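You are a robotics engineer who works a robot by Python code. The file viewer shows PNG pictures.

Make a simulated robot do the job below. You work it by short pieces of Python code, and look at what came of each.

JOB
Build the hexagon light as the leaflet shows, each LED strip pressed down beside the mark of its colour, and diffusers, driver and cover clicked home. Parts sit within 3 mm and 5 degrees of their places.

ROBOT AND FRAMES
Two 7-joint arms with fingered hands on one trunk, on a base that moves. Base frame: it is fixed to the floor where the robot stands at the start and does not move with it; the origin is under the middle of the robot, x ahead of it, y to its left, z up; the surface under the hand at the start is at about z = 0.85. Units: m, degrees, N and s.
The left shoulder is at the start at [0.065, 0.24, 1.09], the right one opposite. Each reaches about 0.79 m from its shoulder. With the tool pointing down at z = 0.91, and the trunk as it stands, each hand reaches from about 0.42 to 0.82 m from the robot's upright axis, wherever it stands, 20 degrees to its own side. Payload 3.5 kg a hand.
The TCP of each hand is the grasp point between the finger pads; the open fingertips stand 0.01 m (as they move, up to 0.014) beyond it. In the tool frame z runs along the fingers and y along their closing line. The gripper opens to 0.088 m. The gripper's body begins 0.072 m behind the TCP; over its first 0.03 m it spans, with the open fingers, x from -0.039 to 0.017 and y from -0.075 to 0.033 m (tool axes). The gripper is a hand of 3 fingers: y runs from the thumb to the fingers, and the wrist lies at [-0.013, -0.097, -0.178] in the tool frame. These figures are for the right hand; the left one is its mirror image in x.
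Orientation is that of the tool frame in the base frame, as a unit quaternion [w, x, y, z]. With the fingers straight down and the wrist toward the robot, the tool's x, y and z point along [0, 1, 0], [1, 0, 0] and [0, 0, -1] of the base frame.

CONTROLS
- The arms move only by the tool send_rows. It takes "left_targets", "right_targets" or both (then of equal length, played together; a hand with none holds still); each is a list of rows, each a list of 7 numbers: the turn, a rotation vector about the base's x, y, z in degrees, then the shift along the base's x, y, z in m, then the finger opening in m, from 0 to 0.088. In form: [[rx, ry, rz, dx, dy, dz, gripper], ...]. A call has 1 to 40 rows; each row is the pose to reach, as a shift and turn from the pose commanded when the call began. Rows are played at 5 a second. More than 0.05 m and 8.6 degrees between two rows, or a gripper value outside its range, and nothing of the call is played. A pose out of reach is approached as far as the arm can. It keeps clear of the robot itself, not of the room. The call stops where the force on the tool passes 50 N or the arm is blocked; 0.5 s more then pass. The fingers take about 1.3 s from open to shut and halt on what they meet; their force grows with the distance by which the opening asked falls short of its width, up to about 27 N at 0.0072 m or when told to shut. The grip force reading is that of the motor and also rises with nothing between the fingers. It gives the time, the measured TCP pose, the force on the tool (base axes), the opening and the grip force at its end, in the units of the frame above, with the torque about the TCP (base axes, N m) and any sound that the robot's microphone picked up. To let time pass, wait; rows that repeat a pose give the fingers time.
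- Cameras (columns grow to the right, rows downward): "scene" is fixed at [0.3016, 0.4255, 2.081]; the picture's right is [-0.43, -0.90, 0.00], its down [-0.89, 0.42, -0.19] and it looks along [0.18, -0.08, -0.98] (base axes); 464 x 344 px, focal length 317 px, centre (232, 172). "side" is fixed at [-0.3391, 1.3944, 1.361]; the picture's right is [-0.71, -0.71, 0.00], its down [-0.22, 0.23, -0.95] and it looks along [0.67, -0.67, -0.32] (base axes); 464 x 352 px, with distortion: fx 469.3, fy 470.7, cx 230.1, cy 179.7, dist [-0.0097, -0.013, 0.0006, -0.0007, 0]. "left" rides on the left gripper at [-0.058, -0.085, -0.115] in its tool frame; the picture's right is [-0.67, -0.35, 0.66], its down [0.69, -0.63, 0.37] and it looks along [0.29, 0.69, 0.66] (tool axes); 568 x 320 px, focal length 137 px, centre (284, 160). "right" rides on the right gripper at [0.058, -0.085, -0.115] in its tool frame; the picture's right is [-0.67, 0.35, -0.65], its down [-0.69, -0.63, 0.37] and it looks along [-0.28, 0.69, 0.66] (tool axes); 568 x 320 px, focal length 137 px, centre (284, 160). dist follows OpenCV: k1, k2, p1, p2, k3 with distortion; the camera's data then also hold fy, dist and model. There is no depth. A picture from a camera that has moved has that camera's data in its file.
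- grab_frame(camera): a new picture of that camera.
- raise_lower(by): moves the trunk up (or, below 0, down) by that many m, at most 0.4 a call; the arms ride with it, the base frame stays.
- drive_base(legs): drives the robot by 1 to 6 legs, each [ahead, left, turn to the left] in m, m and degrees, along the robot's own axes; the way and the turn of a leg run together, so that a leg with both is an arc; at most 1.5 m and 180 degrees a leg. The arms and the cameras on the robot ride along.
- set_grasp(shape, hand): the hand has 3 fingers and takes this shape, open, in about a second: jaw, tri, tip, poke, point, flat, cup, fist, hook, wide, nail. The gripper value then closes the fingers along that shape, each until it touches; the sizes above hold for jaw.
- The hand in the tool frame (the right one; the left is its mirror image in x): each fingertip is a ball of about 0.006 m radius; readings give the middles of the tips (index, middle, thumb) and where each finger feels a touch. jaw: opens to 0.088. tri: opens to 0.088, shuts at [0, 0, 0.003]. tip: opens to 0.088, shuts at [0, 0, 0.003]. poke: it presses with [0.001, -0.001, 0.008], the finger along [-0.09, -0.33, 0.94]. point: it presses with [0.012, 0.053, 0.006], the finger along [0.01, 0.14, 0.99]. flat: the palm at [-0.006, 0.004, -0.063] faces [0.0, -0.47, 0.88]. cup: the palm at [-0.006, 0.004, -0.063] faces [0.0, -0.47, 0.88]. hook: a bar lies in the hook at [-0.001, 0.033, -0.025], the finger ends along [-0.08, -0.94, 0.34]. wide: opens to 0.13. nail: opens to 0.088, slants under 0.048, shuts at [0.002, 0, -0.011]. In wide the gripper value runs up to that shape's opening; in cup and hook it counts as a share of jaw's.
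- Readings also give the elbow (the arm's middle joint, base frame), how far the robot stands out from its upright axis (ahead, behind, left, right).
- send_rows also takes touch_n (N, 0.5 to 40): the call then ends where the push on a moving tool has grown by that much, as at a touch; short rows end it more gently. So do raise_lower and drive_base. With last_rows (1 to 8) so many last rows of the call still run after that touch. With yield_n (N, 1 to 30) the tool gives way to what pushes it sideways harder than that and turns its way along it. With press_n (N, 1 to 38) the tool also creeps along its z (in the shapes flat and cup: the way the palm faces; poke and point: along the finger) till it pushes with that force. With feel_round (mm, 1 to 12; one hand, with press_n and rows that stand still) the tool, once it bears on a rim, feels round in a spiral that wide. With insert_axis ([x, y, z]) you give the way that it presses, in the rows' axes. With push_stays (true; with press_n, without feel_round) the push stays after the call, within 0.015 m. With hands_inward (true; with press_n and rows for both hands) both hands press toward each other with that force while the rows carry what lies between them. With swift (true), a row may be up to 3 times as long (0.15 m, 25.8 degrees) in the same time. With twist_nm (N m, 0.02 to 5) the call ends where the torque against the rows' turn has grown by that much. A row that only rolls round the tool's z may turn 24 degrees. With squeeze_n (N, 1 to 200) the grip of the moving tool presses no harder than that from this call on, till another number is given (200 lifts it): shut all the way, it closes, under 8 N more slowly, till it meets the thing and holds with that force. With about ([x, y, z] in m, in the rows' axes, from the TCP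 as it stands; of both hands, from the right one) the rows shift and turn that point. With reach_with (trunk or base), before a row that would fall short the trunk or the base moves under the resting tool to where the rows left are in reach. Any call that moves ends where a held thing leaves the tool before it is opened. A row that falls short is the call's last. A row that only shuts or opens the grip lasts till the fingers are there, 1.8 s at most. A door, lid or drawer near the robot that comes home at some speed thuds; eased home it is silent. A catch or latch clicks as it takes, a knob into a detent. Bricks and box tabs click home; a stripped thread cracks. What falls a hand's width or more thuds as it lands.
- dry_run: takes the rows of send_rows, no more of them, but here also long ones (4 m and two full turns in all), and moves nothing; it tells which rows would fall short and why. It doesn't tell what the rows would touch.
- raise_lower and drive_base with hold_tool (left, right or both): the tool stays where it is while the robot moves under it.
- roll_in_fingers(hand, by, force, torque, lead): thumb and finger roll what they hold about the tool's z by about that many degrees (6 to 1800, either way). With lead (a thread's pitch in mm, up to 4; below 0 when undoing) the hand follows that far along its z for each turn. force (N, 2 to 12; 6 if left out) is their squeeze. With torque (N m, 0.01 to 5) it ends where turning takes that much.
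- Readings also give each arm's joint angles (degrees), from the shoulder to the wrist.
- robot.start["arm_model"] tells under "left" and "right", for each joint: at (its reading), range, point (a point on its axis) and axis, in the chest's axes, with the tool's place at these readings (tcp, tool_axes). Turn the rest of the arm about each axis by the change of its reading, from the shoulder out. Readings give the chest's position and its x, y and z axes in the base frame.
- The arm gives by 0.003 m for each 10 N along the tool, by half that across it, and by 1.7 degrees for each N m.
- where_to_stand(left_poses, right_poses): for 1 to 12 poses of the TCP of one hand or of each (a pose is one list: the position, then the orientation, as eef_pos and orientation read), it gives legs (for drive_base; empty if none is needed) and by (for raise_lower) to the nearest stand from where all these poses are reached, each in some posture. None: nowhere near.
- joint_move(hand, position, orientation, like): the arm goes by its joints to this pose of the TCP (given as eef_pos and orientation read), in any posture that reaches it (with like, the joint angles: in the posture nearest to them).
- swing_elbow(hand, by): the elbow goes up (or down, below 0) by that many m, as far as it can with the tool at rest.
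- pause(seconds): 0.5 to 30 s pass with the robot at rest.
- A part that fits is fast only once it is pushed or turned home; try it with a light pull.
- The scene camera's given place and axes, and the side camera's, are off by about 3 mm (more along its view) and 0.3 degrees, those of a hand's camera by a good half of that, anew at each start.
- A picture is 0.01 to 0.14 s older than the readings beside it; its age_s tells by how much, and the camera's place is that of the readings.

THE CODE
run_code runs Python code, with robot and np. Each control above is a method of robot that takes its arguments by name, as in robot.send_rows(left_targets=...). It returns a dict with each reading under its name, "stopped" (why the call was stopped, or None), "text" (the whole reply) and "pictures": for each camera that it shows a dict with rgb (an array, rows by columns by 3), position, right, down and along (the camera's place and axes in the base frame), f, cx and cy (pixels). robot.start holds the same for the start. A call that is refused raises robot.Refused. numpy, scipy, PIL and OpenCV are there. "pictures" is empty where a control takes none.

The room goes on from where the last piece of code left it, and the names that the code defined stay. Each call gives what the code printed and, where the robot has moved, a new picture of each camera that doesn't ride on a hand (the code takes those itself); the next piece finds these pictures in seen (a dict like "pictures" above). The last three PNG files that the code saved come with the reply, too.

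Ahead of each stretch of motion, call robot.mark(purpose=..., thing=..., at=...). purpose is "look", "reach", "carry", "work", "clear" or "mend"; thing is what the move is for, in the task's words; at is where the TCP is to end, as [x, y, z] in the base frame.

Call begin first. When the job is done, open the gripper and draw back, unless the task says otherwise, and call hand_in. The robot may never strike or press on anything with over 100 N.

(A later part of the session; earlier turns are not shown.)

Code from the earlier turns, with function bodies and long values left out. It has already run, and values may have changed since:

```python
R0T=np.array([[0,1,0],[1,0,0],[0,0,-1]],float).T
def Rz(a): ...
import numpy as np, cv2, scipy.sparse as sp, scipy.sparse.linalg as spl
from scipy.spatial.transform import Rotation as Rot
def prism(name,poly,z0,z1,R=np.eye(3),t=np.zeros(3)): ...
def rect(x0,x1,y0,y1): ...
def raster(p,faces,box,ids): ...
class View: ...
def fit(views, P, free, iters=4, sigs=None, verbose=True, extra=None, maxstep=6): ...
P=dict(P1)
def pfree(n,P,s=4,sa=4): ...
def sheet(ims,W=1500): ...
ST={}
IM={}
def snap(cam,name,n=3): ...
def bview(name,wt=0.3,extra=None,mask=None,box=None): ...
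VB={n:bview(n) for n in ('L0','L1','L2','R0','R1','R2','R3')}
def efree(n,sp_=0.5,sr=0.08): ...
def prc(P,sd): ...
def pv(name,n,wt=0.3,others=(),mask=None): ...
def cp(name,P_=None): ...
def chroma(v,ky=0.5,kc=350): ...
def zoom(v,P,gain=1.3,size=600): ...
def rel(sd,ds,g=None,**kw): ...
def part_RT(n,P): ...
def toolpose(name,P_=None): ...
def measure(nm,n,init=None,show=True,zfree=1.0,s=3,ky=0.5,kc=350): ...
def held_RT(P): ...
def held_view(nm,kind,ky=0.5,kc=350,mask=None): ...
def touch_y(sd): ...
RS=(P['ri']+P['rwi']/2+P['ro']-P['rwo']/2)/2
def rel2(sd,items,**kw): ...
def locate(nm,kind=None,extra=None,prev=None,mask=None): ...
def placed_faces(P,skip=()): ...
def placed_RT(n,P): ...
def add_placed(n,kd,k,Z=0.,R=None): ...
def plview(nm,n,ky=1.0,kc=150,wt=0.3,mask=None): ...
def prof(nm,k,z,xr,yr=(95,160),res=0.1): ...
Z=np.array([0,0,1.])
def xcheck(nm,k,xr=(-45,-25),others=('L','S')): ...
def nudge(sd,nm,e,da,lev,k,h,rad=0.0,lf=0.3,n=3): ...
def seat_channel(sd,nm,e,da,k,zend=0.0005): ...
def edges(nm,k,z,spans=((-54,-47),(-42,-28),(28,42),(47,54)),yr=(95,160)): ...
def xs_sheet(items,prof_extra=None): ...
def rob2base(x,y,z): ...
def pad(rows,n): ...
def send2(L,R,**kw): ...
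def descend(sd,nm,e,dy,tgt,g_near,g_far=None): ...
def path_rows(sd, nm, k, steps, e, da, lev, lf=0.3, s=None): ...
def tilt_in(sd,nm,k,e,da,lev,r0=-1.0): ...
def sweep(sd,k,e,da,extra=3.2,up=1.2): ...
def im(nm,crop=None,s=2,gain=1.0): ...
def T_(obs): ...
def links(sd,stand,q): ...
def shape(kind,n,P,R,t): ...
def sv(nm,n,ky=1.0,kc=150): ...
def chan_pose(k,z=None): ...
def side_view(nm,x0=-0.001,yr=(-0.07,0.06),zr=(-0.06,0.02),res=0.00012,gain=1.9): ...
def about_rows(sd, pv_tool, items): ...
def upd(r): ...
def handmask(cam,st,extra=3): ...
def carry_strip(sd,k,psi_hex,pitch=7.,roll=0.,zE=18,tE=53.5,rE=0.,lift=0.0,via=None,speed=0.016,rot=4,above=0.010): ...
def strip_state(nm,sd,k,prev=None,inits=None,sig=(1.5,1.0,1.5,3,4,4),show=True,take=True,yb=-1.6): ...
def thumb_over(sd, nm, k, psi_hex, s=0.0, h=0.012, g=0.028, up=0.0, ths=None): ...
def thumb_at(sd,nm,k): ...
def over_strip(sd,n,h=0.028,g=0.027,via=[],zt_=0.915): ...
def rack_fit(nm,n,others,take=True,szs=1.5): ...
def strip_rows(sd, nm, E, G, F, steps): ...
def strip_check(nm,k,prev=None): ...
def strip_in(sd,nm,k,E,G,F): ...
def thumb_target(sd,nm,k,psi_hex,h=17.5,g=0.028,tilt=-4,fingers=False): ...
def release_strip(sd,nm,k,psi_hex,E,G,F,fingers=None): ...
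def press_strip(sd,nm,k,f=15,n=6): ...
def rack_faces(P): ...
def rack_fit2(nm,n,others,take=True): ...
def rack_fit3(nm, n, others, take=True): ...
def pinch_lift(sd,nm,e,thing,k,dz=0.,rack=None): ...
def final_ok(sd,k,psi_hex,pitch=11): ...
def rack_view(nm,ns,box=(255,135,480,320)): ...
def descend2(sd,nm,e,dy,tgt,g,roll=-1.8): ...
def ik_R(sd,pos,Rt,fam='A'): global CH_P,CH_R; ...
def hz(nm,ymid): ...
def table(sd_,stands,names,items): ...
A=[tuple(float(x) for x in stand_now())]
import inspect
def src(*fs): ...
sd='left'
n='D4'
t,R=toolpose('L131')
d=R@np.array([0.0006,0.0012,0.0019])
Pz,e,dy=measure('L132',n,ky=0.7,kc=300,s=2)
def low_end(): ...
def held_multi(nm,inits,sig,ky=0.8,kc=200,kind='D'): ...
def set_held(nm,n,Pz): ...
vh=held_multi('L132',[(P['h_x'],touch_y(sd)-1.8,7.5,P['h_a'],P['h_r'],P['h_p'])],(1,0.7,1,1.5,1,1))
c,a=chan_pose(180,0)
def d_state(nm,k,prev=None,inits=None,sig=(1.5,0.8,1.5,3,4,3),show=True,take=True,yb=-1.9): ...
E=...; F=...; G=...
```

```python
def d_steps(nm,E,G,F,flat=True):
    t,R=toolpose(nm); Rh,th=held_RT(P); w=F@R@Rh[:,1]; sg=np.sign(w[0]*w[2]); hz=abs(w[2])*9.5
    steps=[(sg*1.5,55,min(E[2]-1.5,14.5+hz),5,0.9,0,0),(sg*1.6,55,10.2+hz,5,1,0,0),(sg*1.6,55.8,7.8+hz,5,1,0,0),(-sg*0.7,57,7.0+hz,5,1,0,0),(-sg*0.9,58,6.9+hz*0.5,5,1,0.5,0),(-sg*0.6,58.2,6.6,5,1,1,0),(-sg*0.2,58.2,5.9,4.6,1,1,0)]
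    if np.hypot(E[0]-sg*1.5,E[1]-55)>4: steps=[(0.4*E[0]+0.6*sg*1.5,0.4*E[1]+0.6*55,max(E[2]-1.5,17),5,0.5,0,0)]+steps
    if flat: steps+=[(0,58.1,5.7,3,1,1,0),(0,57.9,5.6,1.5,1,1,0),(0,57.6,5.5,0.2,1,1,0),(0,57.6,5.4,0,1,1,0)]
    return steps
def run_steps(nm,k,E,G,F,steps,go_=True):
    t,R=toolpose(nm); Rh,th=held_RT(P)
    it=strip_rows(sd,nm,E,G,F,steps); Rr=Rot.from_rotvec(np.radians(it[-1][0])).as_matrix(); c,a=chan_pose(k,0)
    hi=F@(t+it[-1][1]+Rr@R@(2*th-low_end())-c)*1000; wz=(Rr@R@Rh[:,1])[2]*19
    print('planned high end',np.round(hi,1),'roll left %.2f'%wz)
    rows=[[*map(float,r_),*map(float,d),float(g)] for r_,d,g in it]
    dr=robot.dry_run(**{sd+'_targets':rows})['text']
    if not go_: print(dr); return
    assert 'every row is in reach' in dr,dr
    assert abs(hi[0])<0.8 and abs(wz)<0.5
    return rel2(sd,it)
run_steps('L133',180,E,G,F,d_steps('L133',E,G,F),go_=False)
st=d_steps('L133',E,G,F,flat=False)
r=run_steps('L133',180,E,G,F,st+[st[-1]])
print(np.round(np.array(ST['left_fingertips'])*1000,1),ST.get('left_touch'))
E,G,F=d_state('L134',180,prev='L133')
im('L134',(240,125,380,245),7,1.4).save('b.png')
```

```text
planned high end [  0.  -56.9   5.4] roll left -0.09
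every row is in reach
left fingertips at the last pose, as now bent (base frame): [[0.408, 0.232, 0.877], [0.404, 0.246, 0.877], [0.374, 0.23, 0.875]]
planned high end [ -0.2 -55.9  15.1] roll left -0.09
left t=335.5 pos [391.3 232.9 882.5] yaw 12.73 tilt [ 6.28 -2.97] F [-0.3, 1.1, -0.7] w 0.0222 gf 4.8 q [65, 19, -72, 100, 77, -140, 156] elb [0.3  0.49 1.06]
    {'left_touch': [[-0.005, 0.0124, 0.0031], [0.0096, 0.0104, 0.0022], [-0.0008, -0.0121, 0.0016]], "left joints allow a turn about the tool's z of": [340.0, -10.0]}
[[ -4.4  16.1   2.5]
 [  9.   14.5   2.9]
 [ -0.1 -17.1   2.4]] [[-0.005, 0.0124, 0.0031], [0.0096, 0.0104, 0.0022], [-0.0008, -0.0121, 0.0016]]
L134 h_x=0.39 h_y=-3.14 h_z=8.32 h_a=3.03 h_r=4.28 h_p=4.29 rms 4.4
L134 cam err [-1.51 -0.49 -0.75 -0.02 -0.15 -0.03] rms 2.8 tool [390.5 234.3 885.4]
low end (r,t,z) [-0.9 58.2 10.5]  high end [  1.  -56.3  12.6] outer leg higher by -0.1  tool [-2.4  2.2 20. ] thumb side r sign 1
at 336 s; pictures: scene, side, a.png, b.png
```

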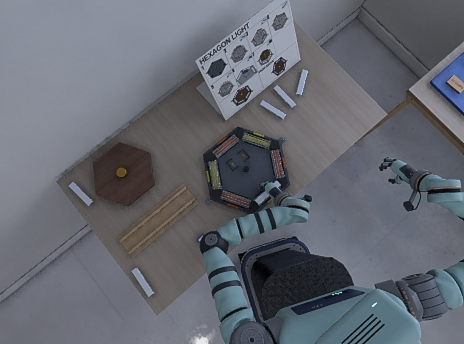

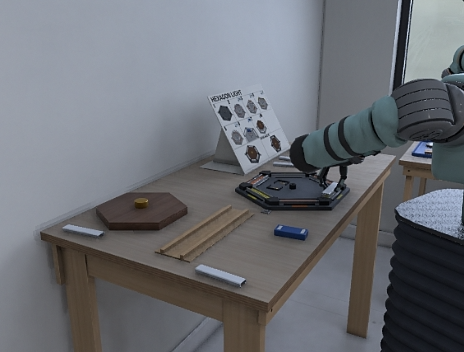

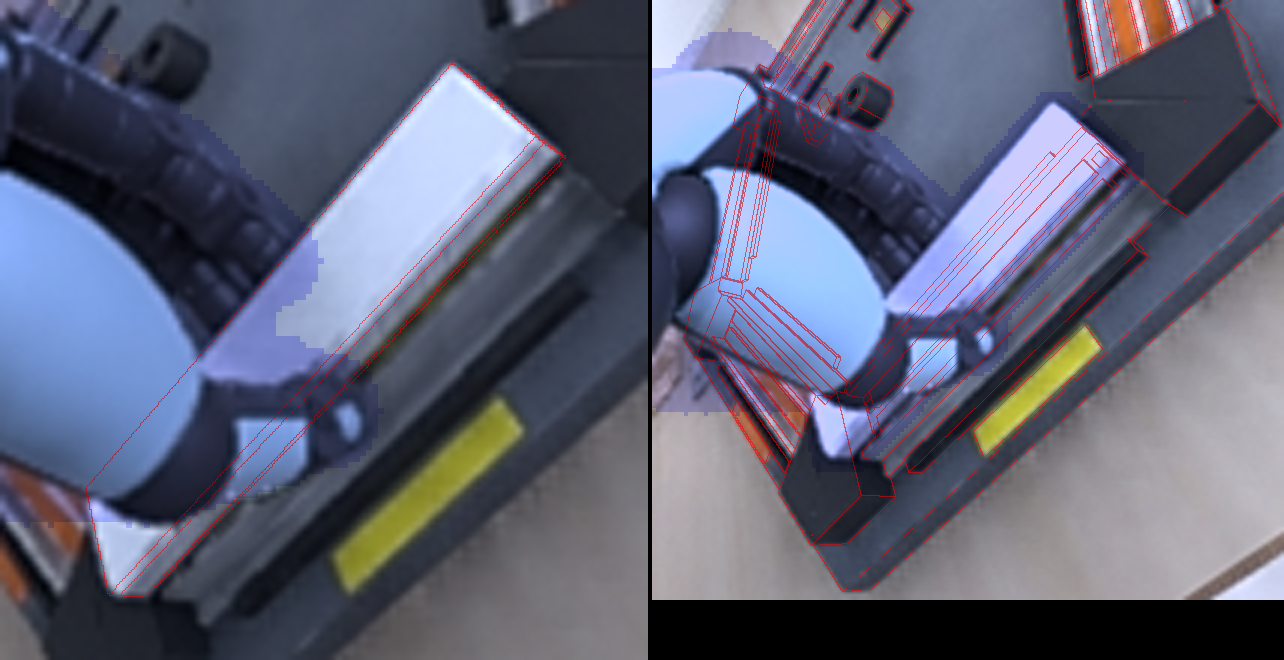

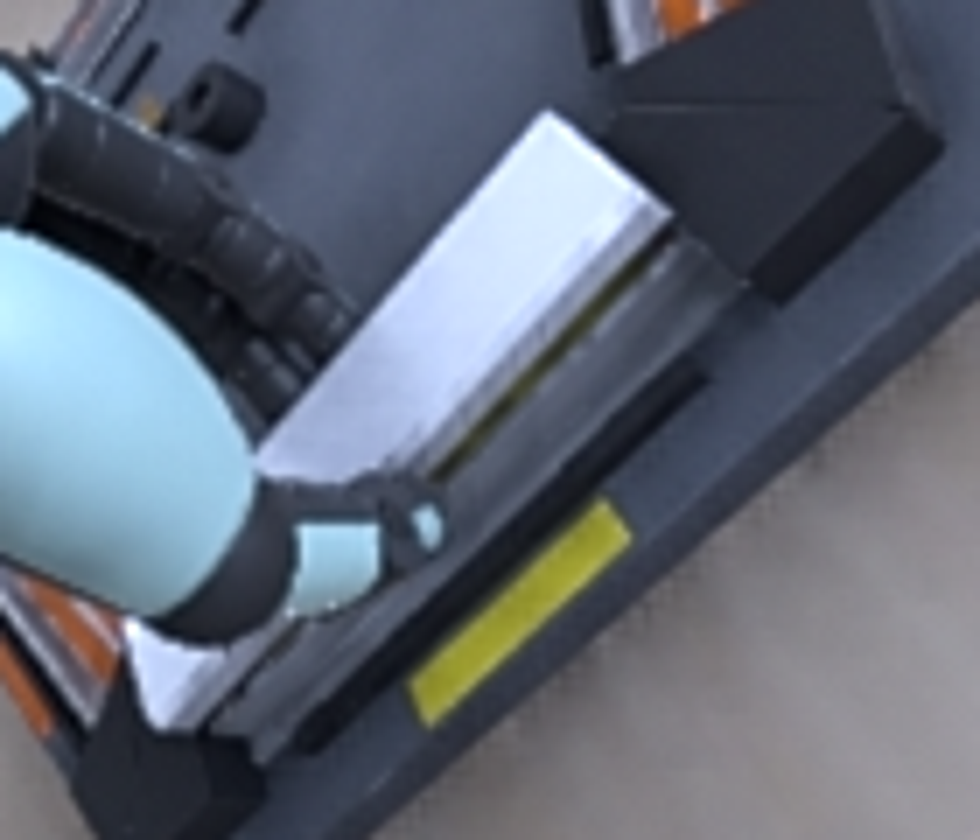

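```python
def endviews(n,names,s=14,half=22):
    out=[]
    for nm in names:
        q=cp(nm); Rp,tp=part_RT(n,P)
        for sg in (1,-1):
            X=tp+Rp@np.array([sg*0.057,0,0.006]); d=X-q['position']; z=d@q['along']
            if z<0.02 or (Rp[:,0]*sg)@(-d)<0: continue
            x=q['cx']+q['f']*(d@q['right'])/z; y=q['cy']+q['f']*(d@q['down'])/z
            h,w=IM[nm]['rgb'].shape[:2]
            if 5<x<w-5 and 5<y<h-5: out.append((q['f']/z*0.024*max(0.1,(Rp[:,0]*sg)@(-d)/np.linalg.norm(d))**0.5,nm,n,x,y,q['f']/z*0.024))
    return out
names=[k for k in IM if k[0] in 'LR' and k[1:].isdigit() and not(k[0]=='L' and int(k[1:])>131)]
ev=sorted(sum([endviews(n_,names) for n_ in ['D1','D2','D3','D4','D5','D6']],[]),reverse=True)
for e_ in ev[:25]: print(np.round(e_[0],1),e_[1],e_[2],int(e_[3]),int(e_[4]),round(e_[5],1))
ims=[]
for e_ in ev[:12]:
    h=int(e_[5]*1.0)+2; x,y=int(e_[3]),int(e_[4]); ims.append(im(e_[1],(max(0,x-h),max(0,y-h),min(568,x+h),min(320,y+h)),max(2,int(330/(2*h))),1.3))
from PIL import Image
W=Image.new('RGB',(1360,1020))
for i,I in enumerate(ims): W.paste(I,((i%4)*340,(i//4)*340))
W.save('a.png')
```

```text
27.6 L95 D5 531 243 55.2
27.5 L96 D5 530 243 55.5
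24.7 R8 D1 147 55 29.1
24.4 R5 D1 147 58 29.0
24.1 R7 D1 148 59 28.6
23.5 R6 D1 148 63 28.0
22.6 L97 D5 513 239 47.0
20.9 L94 D5 516 249 45.9
19.5 R9 D1 146 83 24.4
19.3 R8 D2 220 102 22.8
19.2 R5 D2 220 104 22.7
19.0 R7 D2 220 104 22.5
18.7 L125 D4 452 68 31.9
18.6 L124 D4 452 70 31.9
18.5 R6 D2 219 107 22.1
18.0 L122 D4 445 69 31.1
17.7 R4 D1 153 95 22.6
16.5 L123 D4 443 80 29.0
16.4 L126 D4 448 86 28.8
16.3 L122 D5 418 170 35.2
16.1 L125 D5 418 170 35.3
15.9 L122 D6 200 304 17.1
15.8 L121 D4 439 83 27.8
15.7 R9 D2 210 118 19.8
15.7 L124 D5 418 172 35.2
at 336 s; pictures: a.png
```

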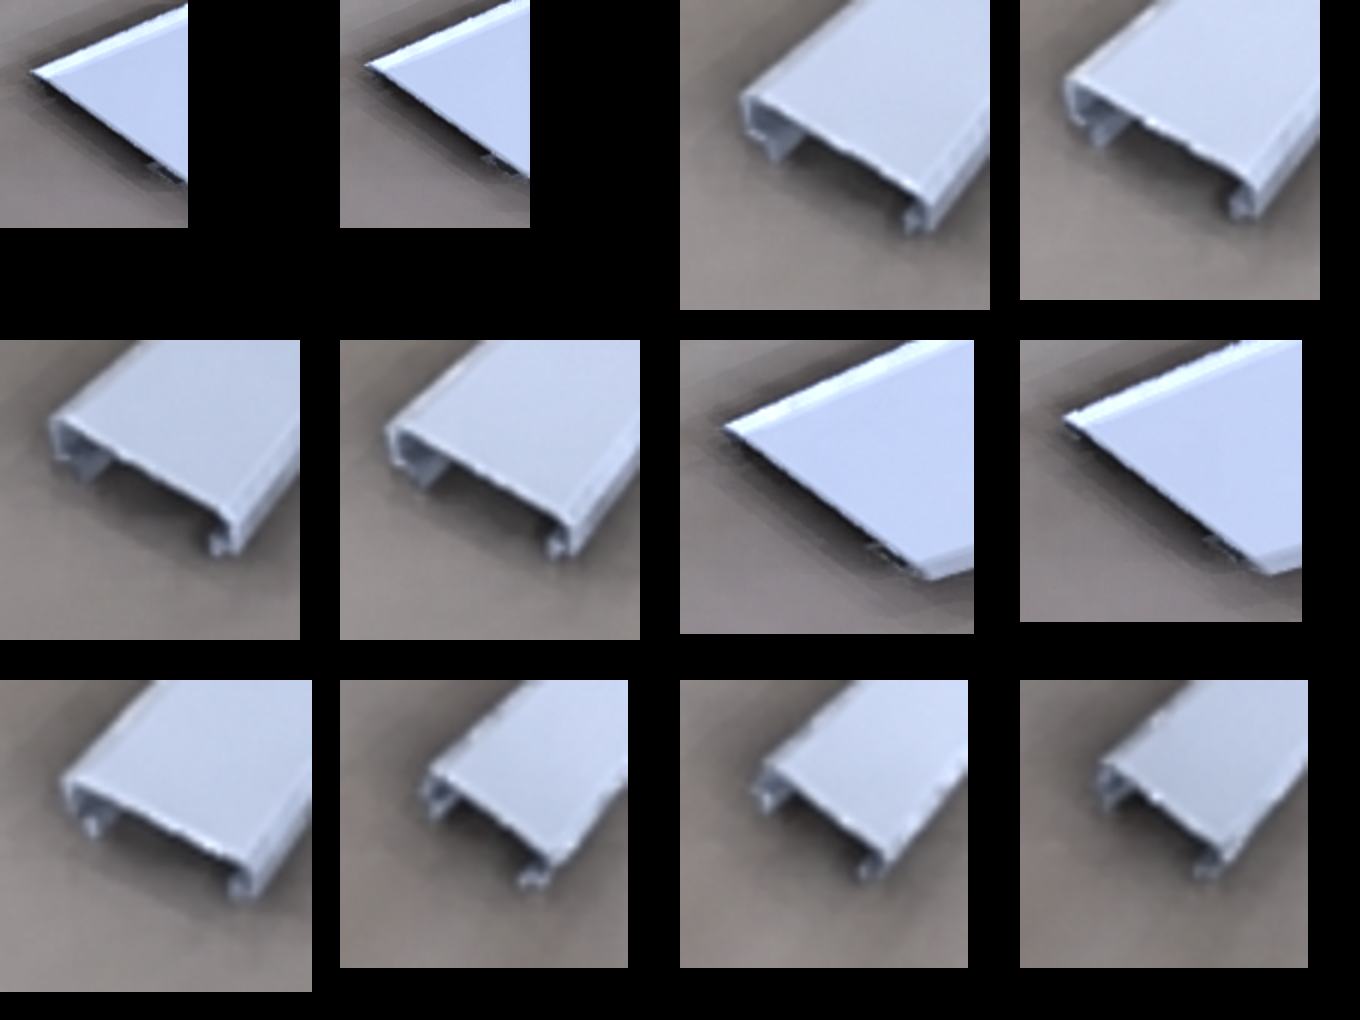

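```python
def rect_plane(nm,O,ex,ey,xr,yr,s=25,P_=None):
    q=cp(nm,P_); xs=np.arange(xr[0],xr[1],1/s); ys=np.arange(yr[1],yr[0],-1/s)
    X=O+xs[None,:,None]*ex*1e-3+ys[:,None,None]*ey*1e-3; d=X-q['position']; z=d@q['along']
    x=q['cx']+q['f']*(d@q['right'])/z; y=q['cy']+q['f']*(d@q['down'])/z
    return cv2.remap(IM[nm]['rgb'].astype(np.float32),(x-0.5).astype(np.float32),(y-0.5).astype(np.float32),cv2.INTER_CUBIC)
import re
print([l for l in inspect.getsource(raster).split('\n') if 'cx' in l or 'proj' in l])
acc=[];
for nm in ['R5','R6','R7','R8','R9']:
    v=chroma(pv(nm,'D1'),0.7,300); fr=pfree('D1',P,5,3); fr['D1_z']=(0.4,0,2)
    Pz1,sds=fit([v],P,fr,6,sigs=[1.6,1.2,0.8],verbose=False); prc(Pz1,sds)
    Rp,tp=part_RT('D1',Pz1); q=cp(nm); sg=np.sign((q['position']-tp)@Rp[:,0])
    acc.append(rect_plane(nm,tp+Rp[:,0]*sg*P['fl']*1e-3,Rp[:,1],Z,(-16,16),(-4,16),30))
A=np.mean(acc[:4],0); A=np.clip((A-60)*1.7,0,255).astype(np.uint8).copy()
for x in range(-14,15,2): cv2.line(A,((x+16)*30,0),((x+16)*30,15),(255,0,0),1); cv2.line(A,((x+16)*30,585),((x+16)*30,600),(255,0,0),1)
for x in (-12,-10,10,12): cv2.line(A,((x+16)*30,0),((x+16)*30,600),(255,0,0),1)
for y in (0,4,8,12): cv2.line(A,(0,(16-y)*30),(960,(16-y)*30),(0,200,0),1)
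Image.fromarray(A).save('a.png')
```

```text
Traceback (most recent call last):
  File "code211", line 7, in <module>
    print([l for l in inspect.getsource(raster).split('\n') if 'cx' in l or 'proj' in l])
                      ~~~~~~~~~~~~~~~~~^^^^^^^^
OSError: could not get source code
at 336 s; pictures: none, as the robot has not moved
```

```python
acc=[];
for nm in ['R5','R6','R7','R8','R9']:
    v=chroma(pv(nm,'D1'),0.7,300); fr=pfree('D1',P,5,3); fr['D1_z']=(0.4,0,2)
    Pz1,sds=fit([v],P,fr,6,sigs=[1.6,1.2,0.8],verbose=False); prc(Pz1,sds)
    Rp,tp=part_RT('D1',Pz1); q=cp(nm); sg=np.sign((q['position']-tp)@Rp[:,0])
    acc.append(rect_plane(nm,tp+Rp[:,0]*sg*P['fl']*1e-3,Rp[:,1],Z,(-16,16),(-4,16),30))
    if nm=='R8': zoom(v,Pz1,1.2,900).save('b.png')
A=np.mean(acc[:4],0); A=np.clip((A-60)*1.7,0,255).astype(np.uint8).copy()
for x in range(-14,15,2): cv2.line(A,((x+16)*30,0),((x+16)*30,15),(255,0,0),1); cv2.line(A,((x+16)*30,585),((x+16)*30,600),(255,0,0),1)
for x in (-12,-10,10,12): cv2.line(A,((x+16)*30,0),((x+16)*30,600),(255,0,0),1)
for y in (0,4,8,12): cv2.line(A,(0,(16-y)*30),(960,(16-y)*30),(0,200,0),1)
Image.fromarray(A).save('a.png')
```

```text
D1_x=685.54(0.41)  D1_y=58.42(0.53)  D1_a=30.70(0.15)  D1_z=-1.60(0.48)
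D1_x=685.30(0.42)  D1_y=58.10(0.52)  D1_a=30.49(0.14)  D1_z=-1.28(0.48)
D1_x=686.30(0.43)  D1_y=59.44(0.55)  D1_a=30.60(0.15)  D1_z=-2.79(0.50)
D1_x=686.70(0.47)  D1_y=57.90(0.59)  D1_a=30.46(0.16)  D1_z=-3.02(0.52)
D1_x=685.65(0.38)  D1_y=57.54(0.45)  D1_a=30.43(0.13)  D1_z=-0.76(0.49)
at 336 s; pictures: b.png, a.png
```

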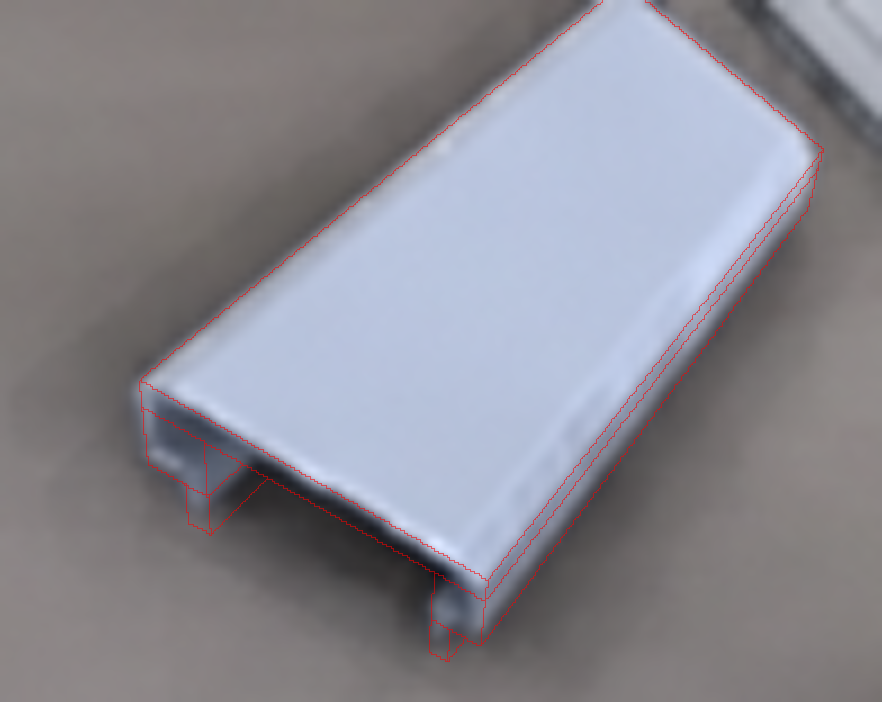

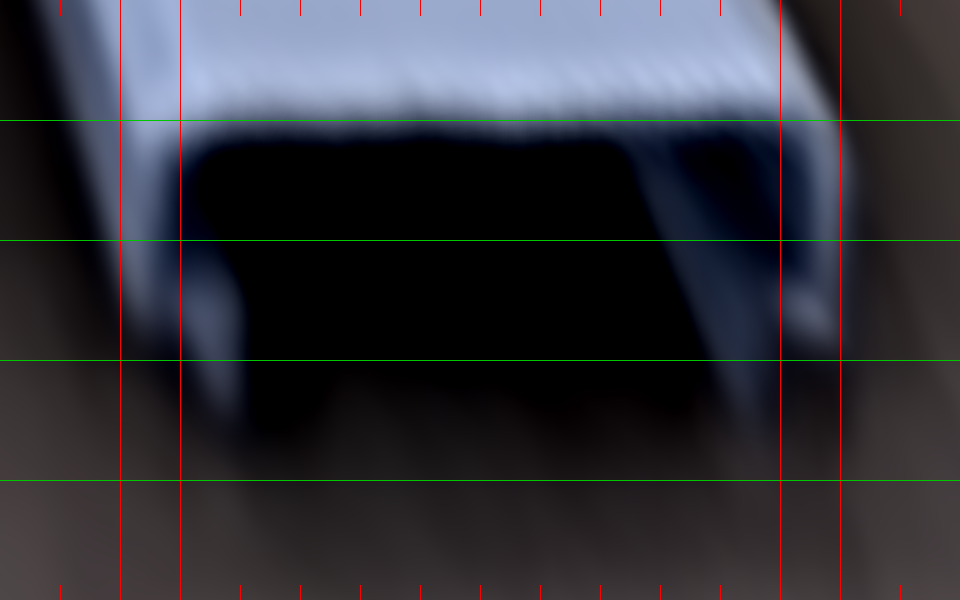

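```python
_shape2=shape
def shape(kind,n,P,R,t):
    if kind=='D':
        m=1e-3;A=lambda r:np.array(r)*m; R2=R[:,[1,2,0]]; L=P['fl']*m; w,h,c,s,lw=P['fw'],P['fh'],P['fc'],P['fs'],P['flw']
        top=[(w,h-c),(w-0.29*c,h-0.29*c),(w-c,h),(-w+c,h),(-w+0.29*c,h-0.29*c),(-w,h-c)]
        F=prism(n+'.b',A(top),-L,L,R2,t)
        for sg in (1,-1):
            F+=prism(n+'.w%d'%sg,A(rect(sg*(lw-1.2),sg*w,s,h-c)),-L,L,R2,t)
            F+=prism(n+'.l%d'%sg,A(rect(sg*(lw-1.2),sg*lw,0,s)),-L,L,R2,t)
        return F
    return _shape2(kind,n,P,R,t)
P.update(fw=12.0,fh=11.0,fc=2.0,fs=3.5,flw=9.3)
nms=['R5','R6','R7','R8','R9']
vs=[chroma(pv(nm,'D1'),0.7,300) for nm in nms]
fr=pfree('D1',P,3,3)
for nm in nms: fr.update(efree(nm,1.5,0.1))
fr.update({'fh':(0.4,11,1.5),'fc':(0.4,2,1),'fs':(0.4,3.5,1),'flw':(0.4,9.3,0.7),'fl':(0.4,57.25,0.7)})
Pq,sds=fit(vs,P,fr,7,sigs=[1.6,1.2,0.8],verbose=False)
print({k:(round(Pq[k],2),round(sds[k],2)) for k in ['fh','fc','fs','flw','fl']},[round(v.rms,1) for v in vs])
sheet([zoom(vs[3],Pq,1.2,700),zoom(vs[4],Pq,1.2,700)]).save('a.png')
```

```text
{'fh': (np.float64(11.62), np.float64(0.31)), 'fc': (np.float64(2.0), np.float64(1.0)), 'fs': (np.float64(3.69), np.float64(0.35)), 'flw': (np.float64(9.62), np.float64(0.1)), 'fl': (np.float64(56.93), np.float64(0.21))} [2.8, 2.7, 2.7, 2.7, 2.6]
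at 336 s; pictures: a.png
```

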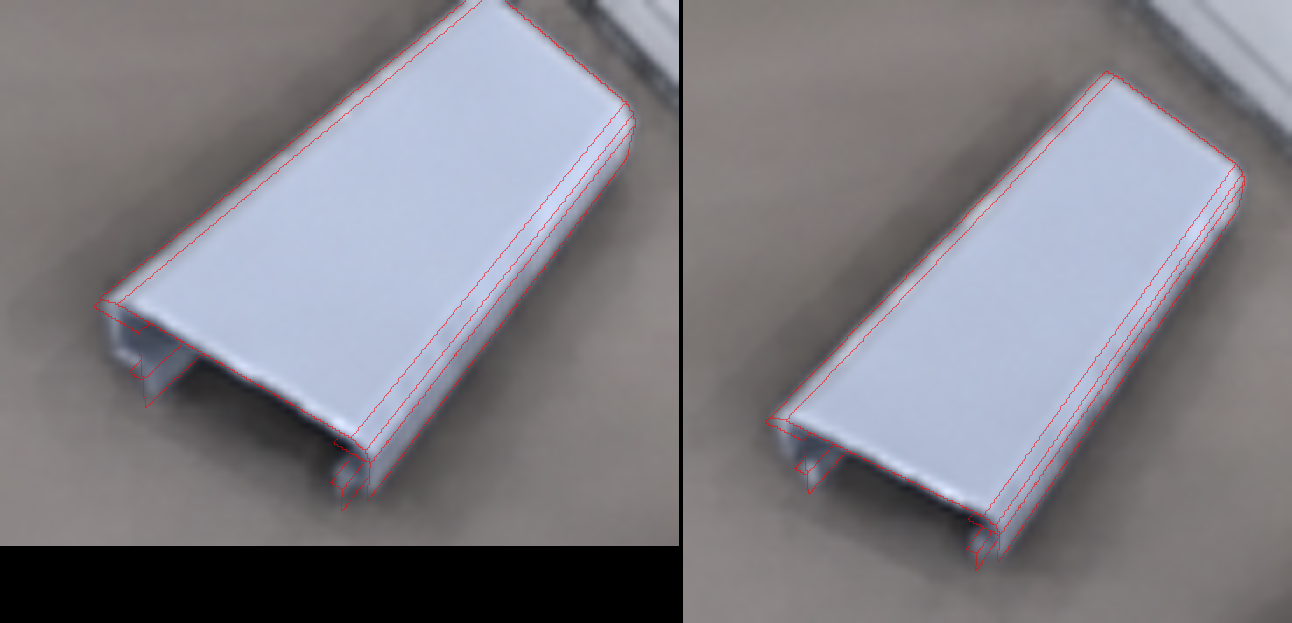

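```python
P.update(fw=12.0,fh=11.3,fc=2.0,fs=3.6,flw=9.5,fl=57.1)
for nm in ['L132','L133','L134']:
    vh=held_multi(nm,[(0.5,-2.6,8,2,2,p_) for p_ in (0,4)],(2,2,3,3,5,4))
    print('  low end in tool',np.round(low_end()*1000,1))
E,G,F=d_state('L134',180,prev='L133',take=False,inits=[(0.5,-2.6,8,2,3,4)],sig=(2,1.5,2,3,4,4))
snap('scene','S31',6); snap('side','D31',6)
sheet([im('S31',(235,170,305,230),10,1.3),im('D31',(295,160,365,220),10,1.5)]).save('b.png')
```

```text
L132 h_x=0.52 h_y=-1.96 h_z=7.47 h_a=1.61 h_r=-1.02 h_p=0.08 rms 2.4
  low end in tool [-56.6  -0.4   7.4]
L133 h_x=0.42 h_y=-2.72 h_z=6.94 h_a=1.52 h_r=-2.69 h_p=0.67 rms 5.9
  low end in tool [-56.7  -1.2   6.3]
L134 h_x=-0.22 h_y=-4.94 h_z=5.18 h_a=2.24 h_r=-5.05 h_p=5.78 rms 3.8
  low end in tool [-57.   -2.7  -0.6]
L134 h_x=-0.10 h_y=-4.60 h_z=5.69 h_a=2.47 h_r=-4.94 h_p=5.44 rms 3.9
L134 cam err [-1.51 -0.48 -0.74 -0.01 -0.15 -0.03] rms 2.8 tool [390.5 234.3 885.4]
low end (r,t,z) [ 1.4 58.7 14. ]  high end [  2.  -55.5  13.9] outer leg higher by -3.2  tool [-2.4  2.2 20. ] thumb side r sign 1
at 336 s; pictures: a.png, b.png
```

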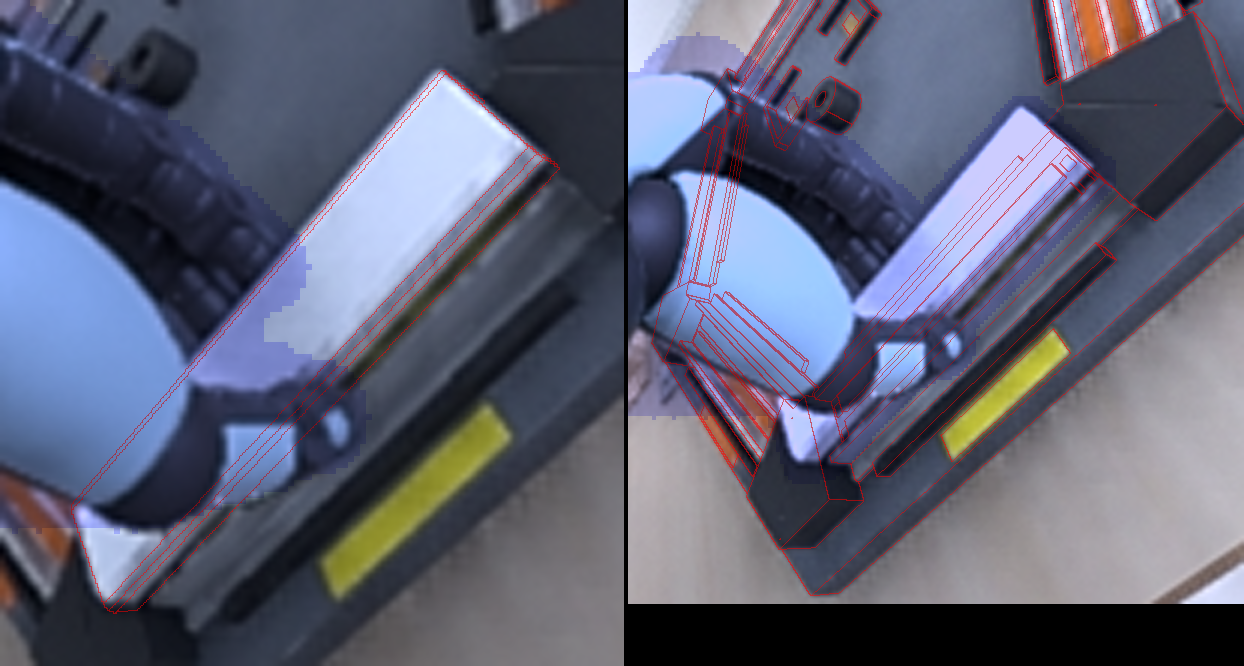

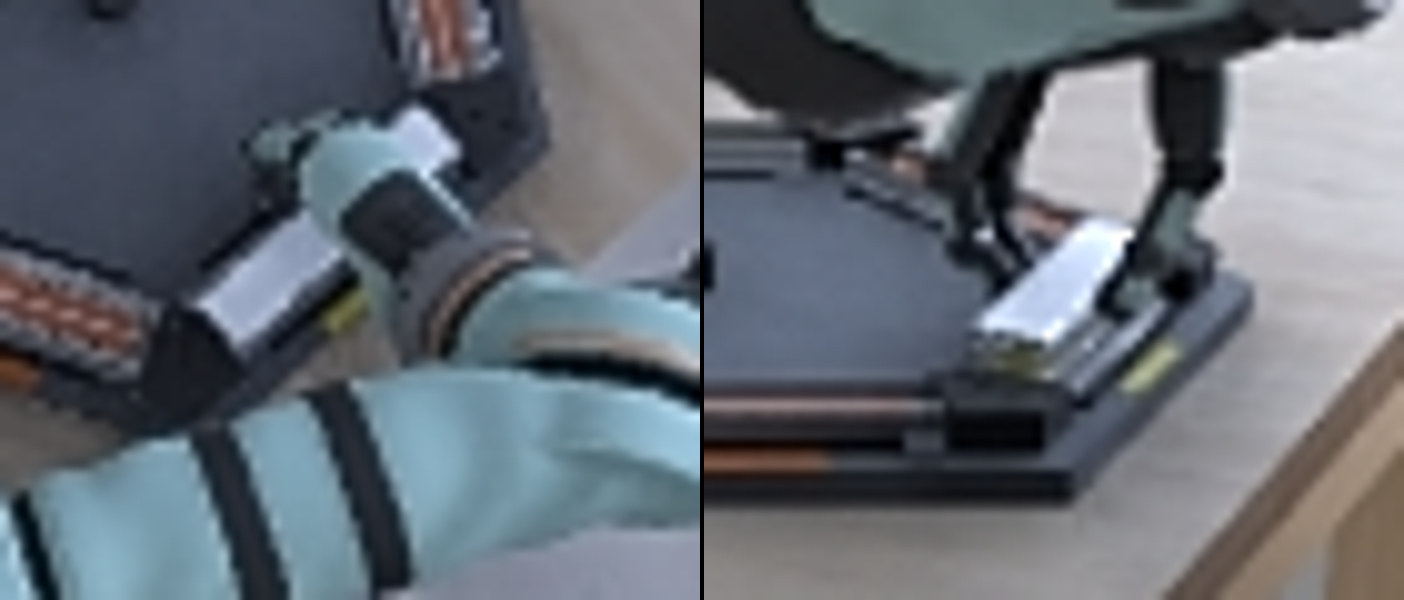

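```python
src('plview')
def polymask(nm,polys):
    m=np.zeros(IM[nm]['rgb'].shape[:2],np.uint8)
    for p_ in polys: cv2.fillPoly(m,[np.array(p_,np.int32)],1)
    return m>0
mD=polymask('D31',[[(200,100),(400,100),(400,170),(348,172),(347,190),(335,193),(334,188),(338,182),(334,181),(328,185),(324,189),(317,185),(316,174),(295,174),(280,180),(200,150)]])
mS=polymask('S31',[[(259,184),(264,181),(272,181),(280,186),(290,192),(320,192),(320,230),(200,260),(200,225),(235,217),(255,211),(270,205),(268,196),(264,192),(259,188)]])
for nm,m,ref in (('D31',mD,'D21'),('S31',mS,'S21')):
    for i in range(6): P[nm+'e%d'%i]=P[ref+'e%d'%i]
n_='d180'; add_placed(n_,'D',180,Z=12,R=RS+P['c180_x'])
for nm,m in (('D31',mD),('S31',mS)):
    v=bview(nm,mask=m,extra=placed_faces); fr={nm+'e%d'%i:(0.5 if i<3 else 0.03,P[nm+'e%d'%i],1.0 if i<3 else 0.05) for i in range(6)}
    Pb,sds=fit([v],P,fr,4,sigs=[1.2,0.8],verbose=False); print(nm,[round(Pb[k]-P[k],2) for k in fr],v.rms); P.update({k:Pb[k] for k in fr}); VB[nm]=v
sheet([zoom(VB['D31'],P,1.5,800),zoom(VB['S31'],P,1.5,700)]).save('a.png')
```

```text
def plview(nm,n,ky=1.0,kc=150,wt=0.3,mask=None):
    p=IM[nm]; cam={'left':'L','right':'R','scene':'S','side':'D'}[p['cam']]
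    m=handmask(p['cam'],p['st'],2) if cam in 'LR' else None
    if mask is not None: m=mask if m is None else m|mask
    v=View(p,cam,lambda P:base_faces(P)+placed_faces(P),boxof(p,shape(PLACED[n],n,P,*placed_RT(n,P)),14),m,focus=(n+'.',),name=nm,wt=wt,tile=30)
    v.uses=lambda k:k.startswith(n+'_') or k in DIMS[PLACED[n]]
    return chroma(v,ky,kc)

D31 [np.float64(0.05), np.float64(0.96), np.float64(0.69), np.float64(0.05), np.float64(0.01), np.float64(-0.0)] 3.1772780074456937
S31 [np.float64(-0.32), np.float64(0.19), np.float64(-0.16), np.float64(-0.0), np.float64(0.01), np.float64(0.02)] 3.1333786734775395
at 336 s; pictures: a.png
```

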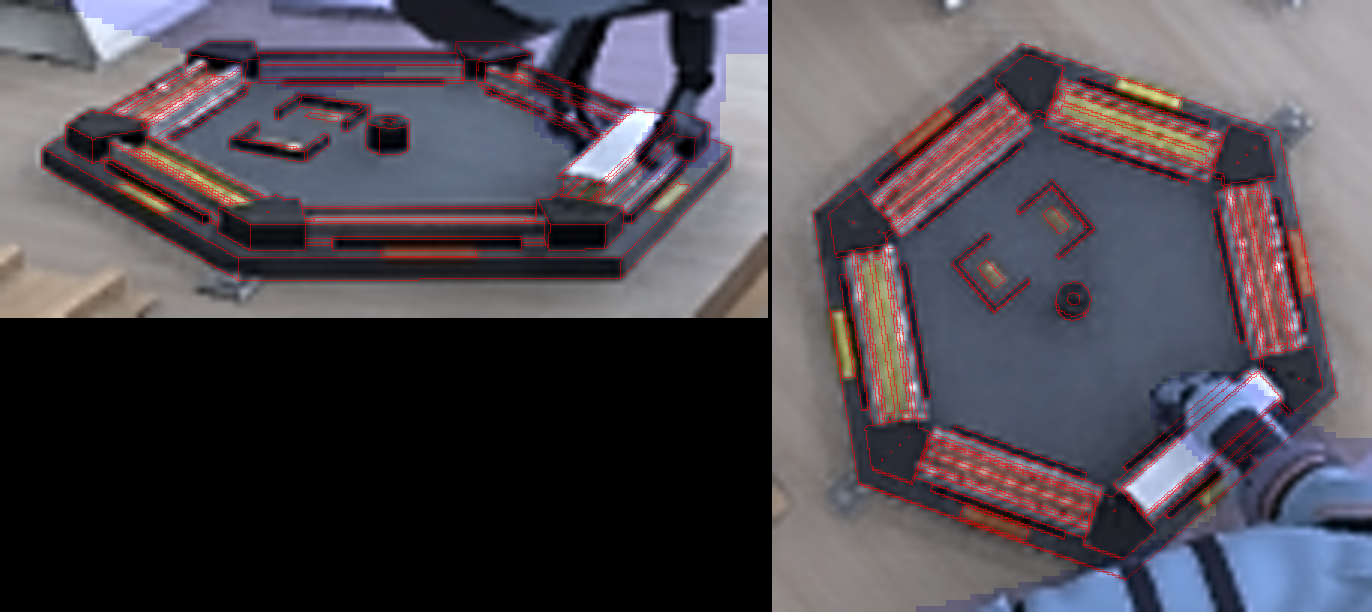

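```python
def ends(n,Ph,k):
    Rp,tp=placed_RT(n,Ph); c,a=chan_pose(k,0); Fk=Rz(a).T
    for s in (1,-1): print('  end (r,t,z)',np.round(Fk@(tp+s*Rp[:,0]*P['fl']*1e-3-c)*1000,1))
    w=Fk@Rp[:,1]; print('  outer leg higher by %.1f'%(19*w[2]*np.sign(w[0])))
def joint(nms,masks,n,k,init={}):
    Pi=dict(P); Pi.update({n+'_'+a:b for a,b in init.items()})
    vs=[plview(nm,n,mask=m,ky=0.8,kc=200) for nm,m in zip(nms,masks)]
    for v in vs:
        if v.cam in 'SD': v.cs=2
    fr={n+'_'+k_:(st,init.get(k_,0),s) for k_,s,st in zip('xyzarp',(3,3,4,3,6,4),(0.4,0.4,0.4,0.5,1.5,0.6))}
    Ph,sds=fit(vs,Pi,fr,7,sigs=[1.2,0.8],verbose=False);prc(Ph,sds); ends(n,Ph,k); print([round(v.rms,1) for v in vs]); return Ph,vs
Ph,vs=joint(['L134','D31','S31'],[None,mD,mS],'d180',180)
sheet([zoom(v,Ph,1.3,s_) for v,s_ in zip(vs,(600,450,450))]).save('a.png')
Ph2,vs2=joint(['D31','S31'],[mD,mS],'d180',180)
Ph3,vs3=joint(['L134'],[None],'d180',180)
```

```text
Traceback (most recent call last):
  File "code138", line 9, in handmask
    return _hm1(cam,st,extra)
  File "code124", line 5, in handmask
    if shp!='nail': return _hm0(cam,st,extra)
                           ~~~~^^^^^^^^^^^^^^
  File "code23", line 16, in handmask
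    m=polymask((320,568),[body]).astype(np.uint8)
      ~~~~~~~~^^^^^^^^^^^^^^^^^^
  File "code215", line 3, in polymask
    m=np.zeros(IM[nm]['rgb'].shape[:2],np.uint8)
               ~~^^^^
KeyError: (320, 568)
at 336 s; pictures: none, as the robot has not moved
```

```python
def polymask(sh,polys):
    if isinstance(sh,str): sh=IM[sh]['rgb'].shape[:2]
    m=np.zeros(sh[:2],np.uint8)
    for p_ in polys: cv2.fillPoly(m,[np.round(np.array(p_)).astype(np.int32)],1)
    return m>0
Ph,vs=joint(['L134','D31','S31'],[None,mD,mS],'d180',180)
sheet([zoom(v,Ph,1.3,s_) for v,s_ in zip(vs,(600,450,450))]).save('a.png')
Ph2,vs2=joint(['D31','S31'],[mD,mS],'d180',180)
Ph3,vs3=joint(['L134'],[None],'d180',180)
```

```text
d180_x=-0.50(0.55)  d180_y=1.13(0.23)  d180_z=0.78(0.60)  d180_a=1.75(0.54)  d180_r=2.09(1.96)  d180_p=1.15(0.61)
  end (r,t,z) [-2.2 58.2 11.6]
  end (r,t,z) [  1.2 -55.9  13.9]
  outer leg higher by -0.7
[2.6, 3.7, 3.9]
d180_x=0.31(1.45)  d180_y=1.55(1.59)  d180_z=0.49(1.96)  d180_a=1.53(1.44)  d180_r=0.84(5.23)  d180_p=-0.01(1.86)
  end (r,t,z) [-1.2 58.6 12.5]
  end (r,t,z) [  1.8 -55.5  12.5]
  outer leg higher by -0.3
[3.3, 3.9]
d180_x=-0.68(0.58)  d180_y=1.07(0.24)  d180_z=0.56(0.62)  d180_a=1.91(0.57)  d180_r=1.86(1.86)  d180_p=1.39(0.64)
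  end (r,t,z) [-2.6 58.1 11.2]
  end (r,t,z) [  1.2 -56.   13.9]
  outer leg higher by -0.6
[2.6]
at 336 s; pictures: a.png
```

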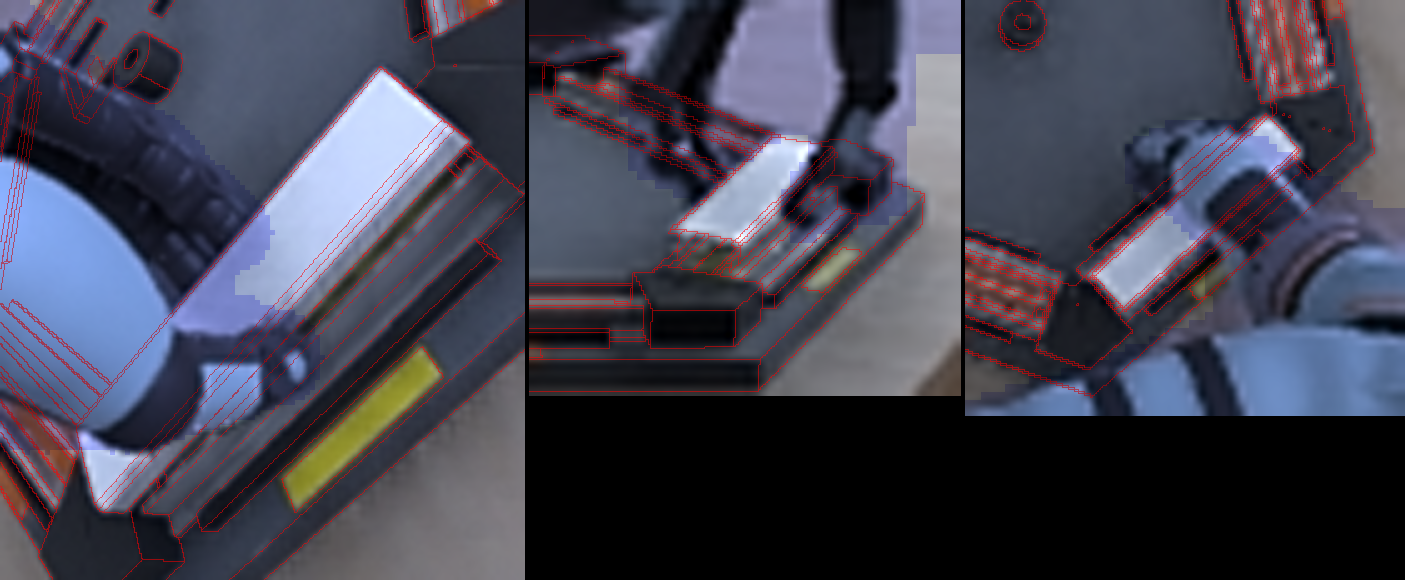

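```python
def eg_rows(t,c,F,E,G,steps):
    # t: tool position; steps: (rE,tE,zE, rG,zG, roll change deg [outer side up positive], g)
    W=lambda x:c+F.T@np.array(x,float)*1e-3
    L=np.linalg.norm(np.array(E)-G); a0=(W(E)-W(G))/L*1000; it=[]
    for rE,tE,zE,rG,zG,ro,g in steps:
        dt=np.sqrt(L*L-(rE-rG)**2-(zE-zG)**2); E1=np.array([rE,tE,zE]); G1=np.array([rG,tE-dt,zG]); a1=(W(E1)-W(G1))/L*1000
        x=np.cross(a0,a1); s=np.sign(np.cross(a1,F[0])[2])
        Rr=Rot.from_rotvec(a1*s*np.radians(ro))*Rot.from_rotvec(x/max(np.linalg.norm(x),1e-9)*np.arcsin(np.linalg.norm(x)))
        it.append((np.degrees(Rr.as_rotvec()),W(E1)+Rr.apply(t-W(E))-t,g))
    return it
def reach_ok(sd,it):
    dr=robot.dry_run(**{sd+'_targets':[[*map(float,r_),*map(float,d),float(g)] for r_,d,g in it]})['text']
    ok='every row is in reach' in dr
    if not ok: print(dr[:400])
    return ok
c,a=chan_pose(180,0); t,R=toolpose('L134')
E=np.array([-1.9,58.2,12.0]);G=np.array([1.2,-55.9,13.9])
steps=[(-1.9,56.2,12.4,1,16.5,-1,0),(-2,55.6,10,0.8,18,-2,0),(-2,55.6,7.3,0.5,18.5,-2,0),(-0.8,55.9,6.7,0.3,18.5,-2,0),(0.4,56.2,6.2,0.3,18.3,-2,0),(1.5,56.6,5.6,0.3,18,-1.5,0),(1.4,57.6,5.0,0.3,17.5,1,0),(0.5,58.0,4.7,0.1,17,3,0),(0.5,58.0,4.7,0.1,17,3,0)]
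it=eg_rows(t,c,F,E,G,steps); print(reach_ok(sd,it))
for x in it: print(np.round(x[0],1),np.round(x[1]*1000,1))
robot.mark(purpose='mend',thing='diffuser',at=[float(x) for x in c+Z*0.018])
if reach_ok(sd,it):
    r=rel2(sd,it); print(np.round(np.array(ST['left_fingertips'])*1000,1),ST.get('left_touch'))
    E,G,F=d_state('L135',180,prev='L134',inits=[(0.3,-2.8,7.5,2,1.5,p_) for p_ in (4,7)],sig=(1.5,0.8,1.5,3,1,4))
    im('L135',(240,125,380,245),7,1.4).save('b.png')
```

```text
True
[ 1.3 -0.6 -0.1] [-0.5  1.8  1.5]
[ 3.5 -1.  -0.2] [-0.5  2.   1. ]
[ 5.  -0.6 -0.4] [-0.3  1.7 -0.1]
[ 5.3 -0.5 -1.1] [-0.7  1.2 -0.4]
[ 5.5 -0.4 -1.7] [-1.2  0.7 -0.8]
[ 5.5  0.1 -2.2] [-1.6  0.2 -1.2]
[ 4.8  2.5 -2. ] [-1.  -0.7 -1.9]
[ 4.2  4.4 -1.6] [-0.1 -0.8 -2.4]
[ 4.2  4.4 -1.6] [-0.1 -0.8 -2.4]
left t=337.4 pos [391.9 232.2 880.9] yaw 10.62 tilt [10.38  1.37] F [-1.6, -0.2, 0.8] w 0.0216 gf 5.0 q [66, 18, -71, 96, 82, -141, 151] elb [0.3  0.48 1.07]
    {'left_touch': [[-0.0057, 0.0115, 0.0016], [0.0089, 0.0104, 0.0025], [0.0014, -0.0135, 0.0024]], "left joints allow a turn about the tool's z of": [210.0, -10.0]}
[[ -4.2  16.    2.2]
 [  9.   14.5   2.9]
 [  1.7 -16.3   2. ]] [[-0.0057, 0.0115, 0.0016], [0.0089, 0.0104, 0.0025], [0.0014, -0.0135, 0.0024]]
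L135 h_x=-0.09 h_y=-2.31 h_z=6.99 h_a=2.21 h_r=1.45 h_p=8.91 rms 2.9
L135 cam err [-0.89  1.39 -0.52  0.15 -0.32 -0.26] rms 2.8 tool [389.7 234.  882.7]
low end (r,t,z) [ 2.6 58.   8.7]  high end [ -1.4 -56.1  12. ] outer leg higher by -0.0  tool [-1.5  2.3 17.3] thumb side r sign 1
at 337 s; pictures: scene, side, a.png, b.png
```

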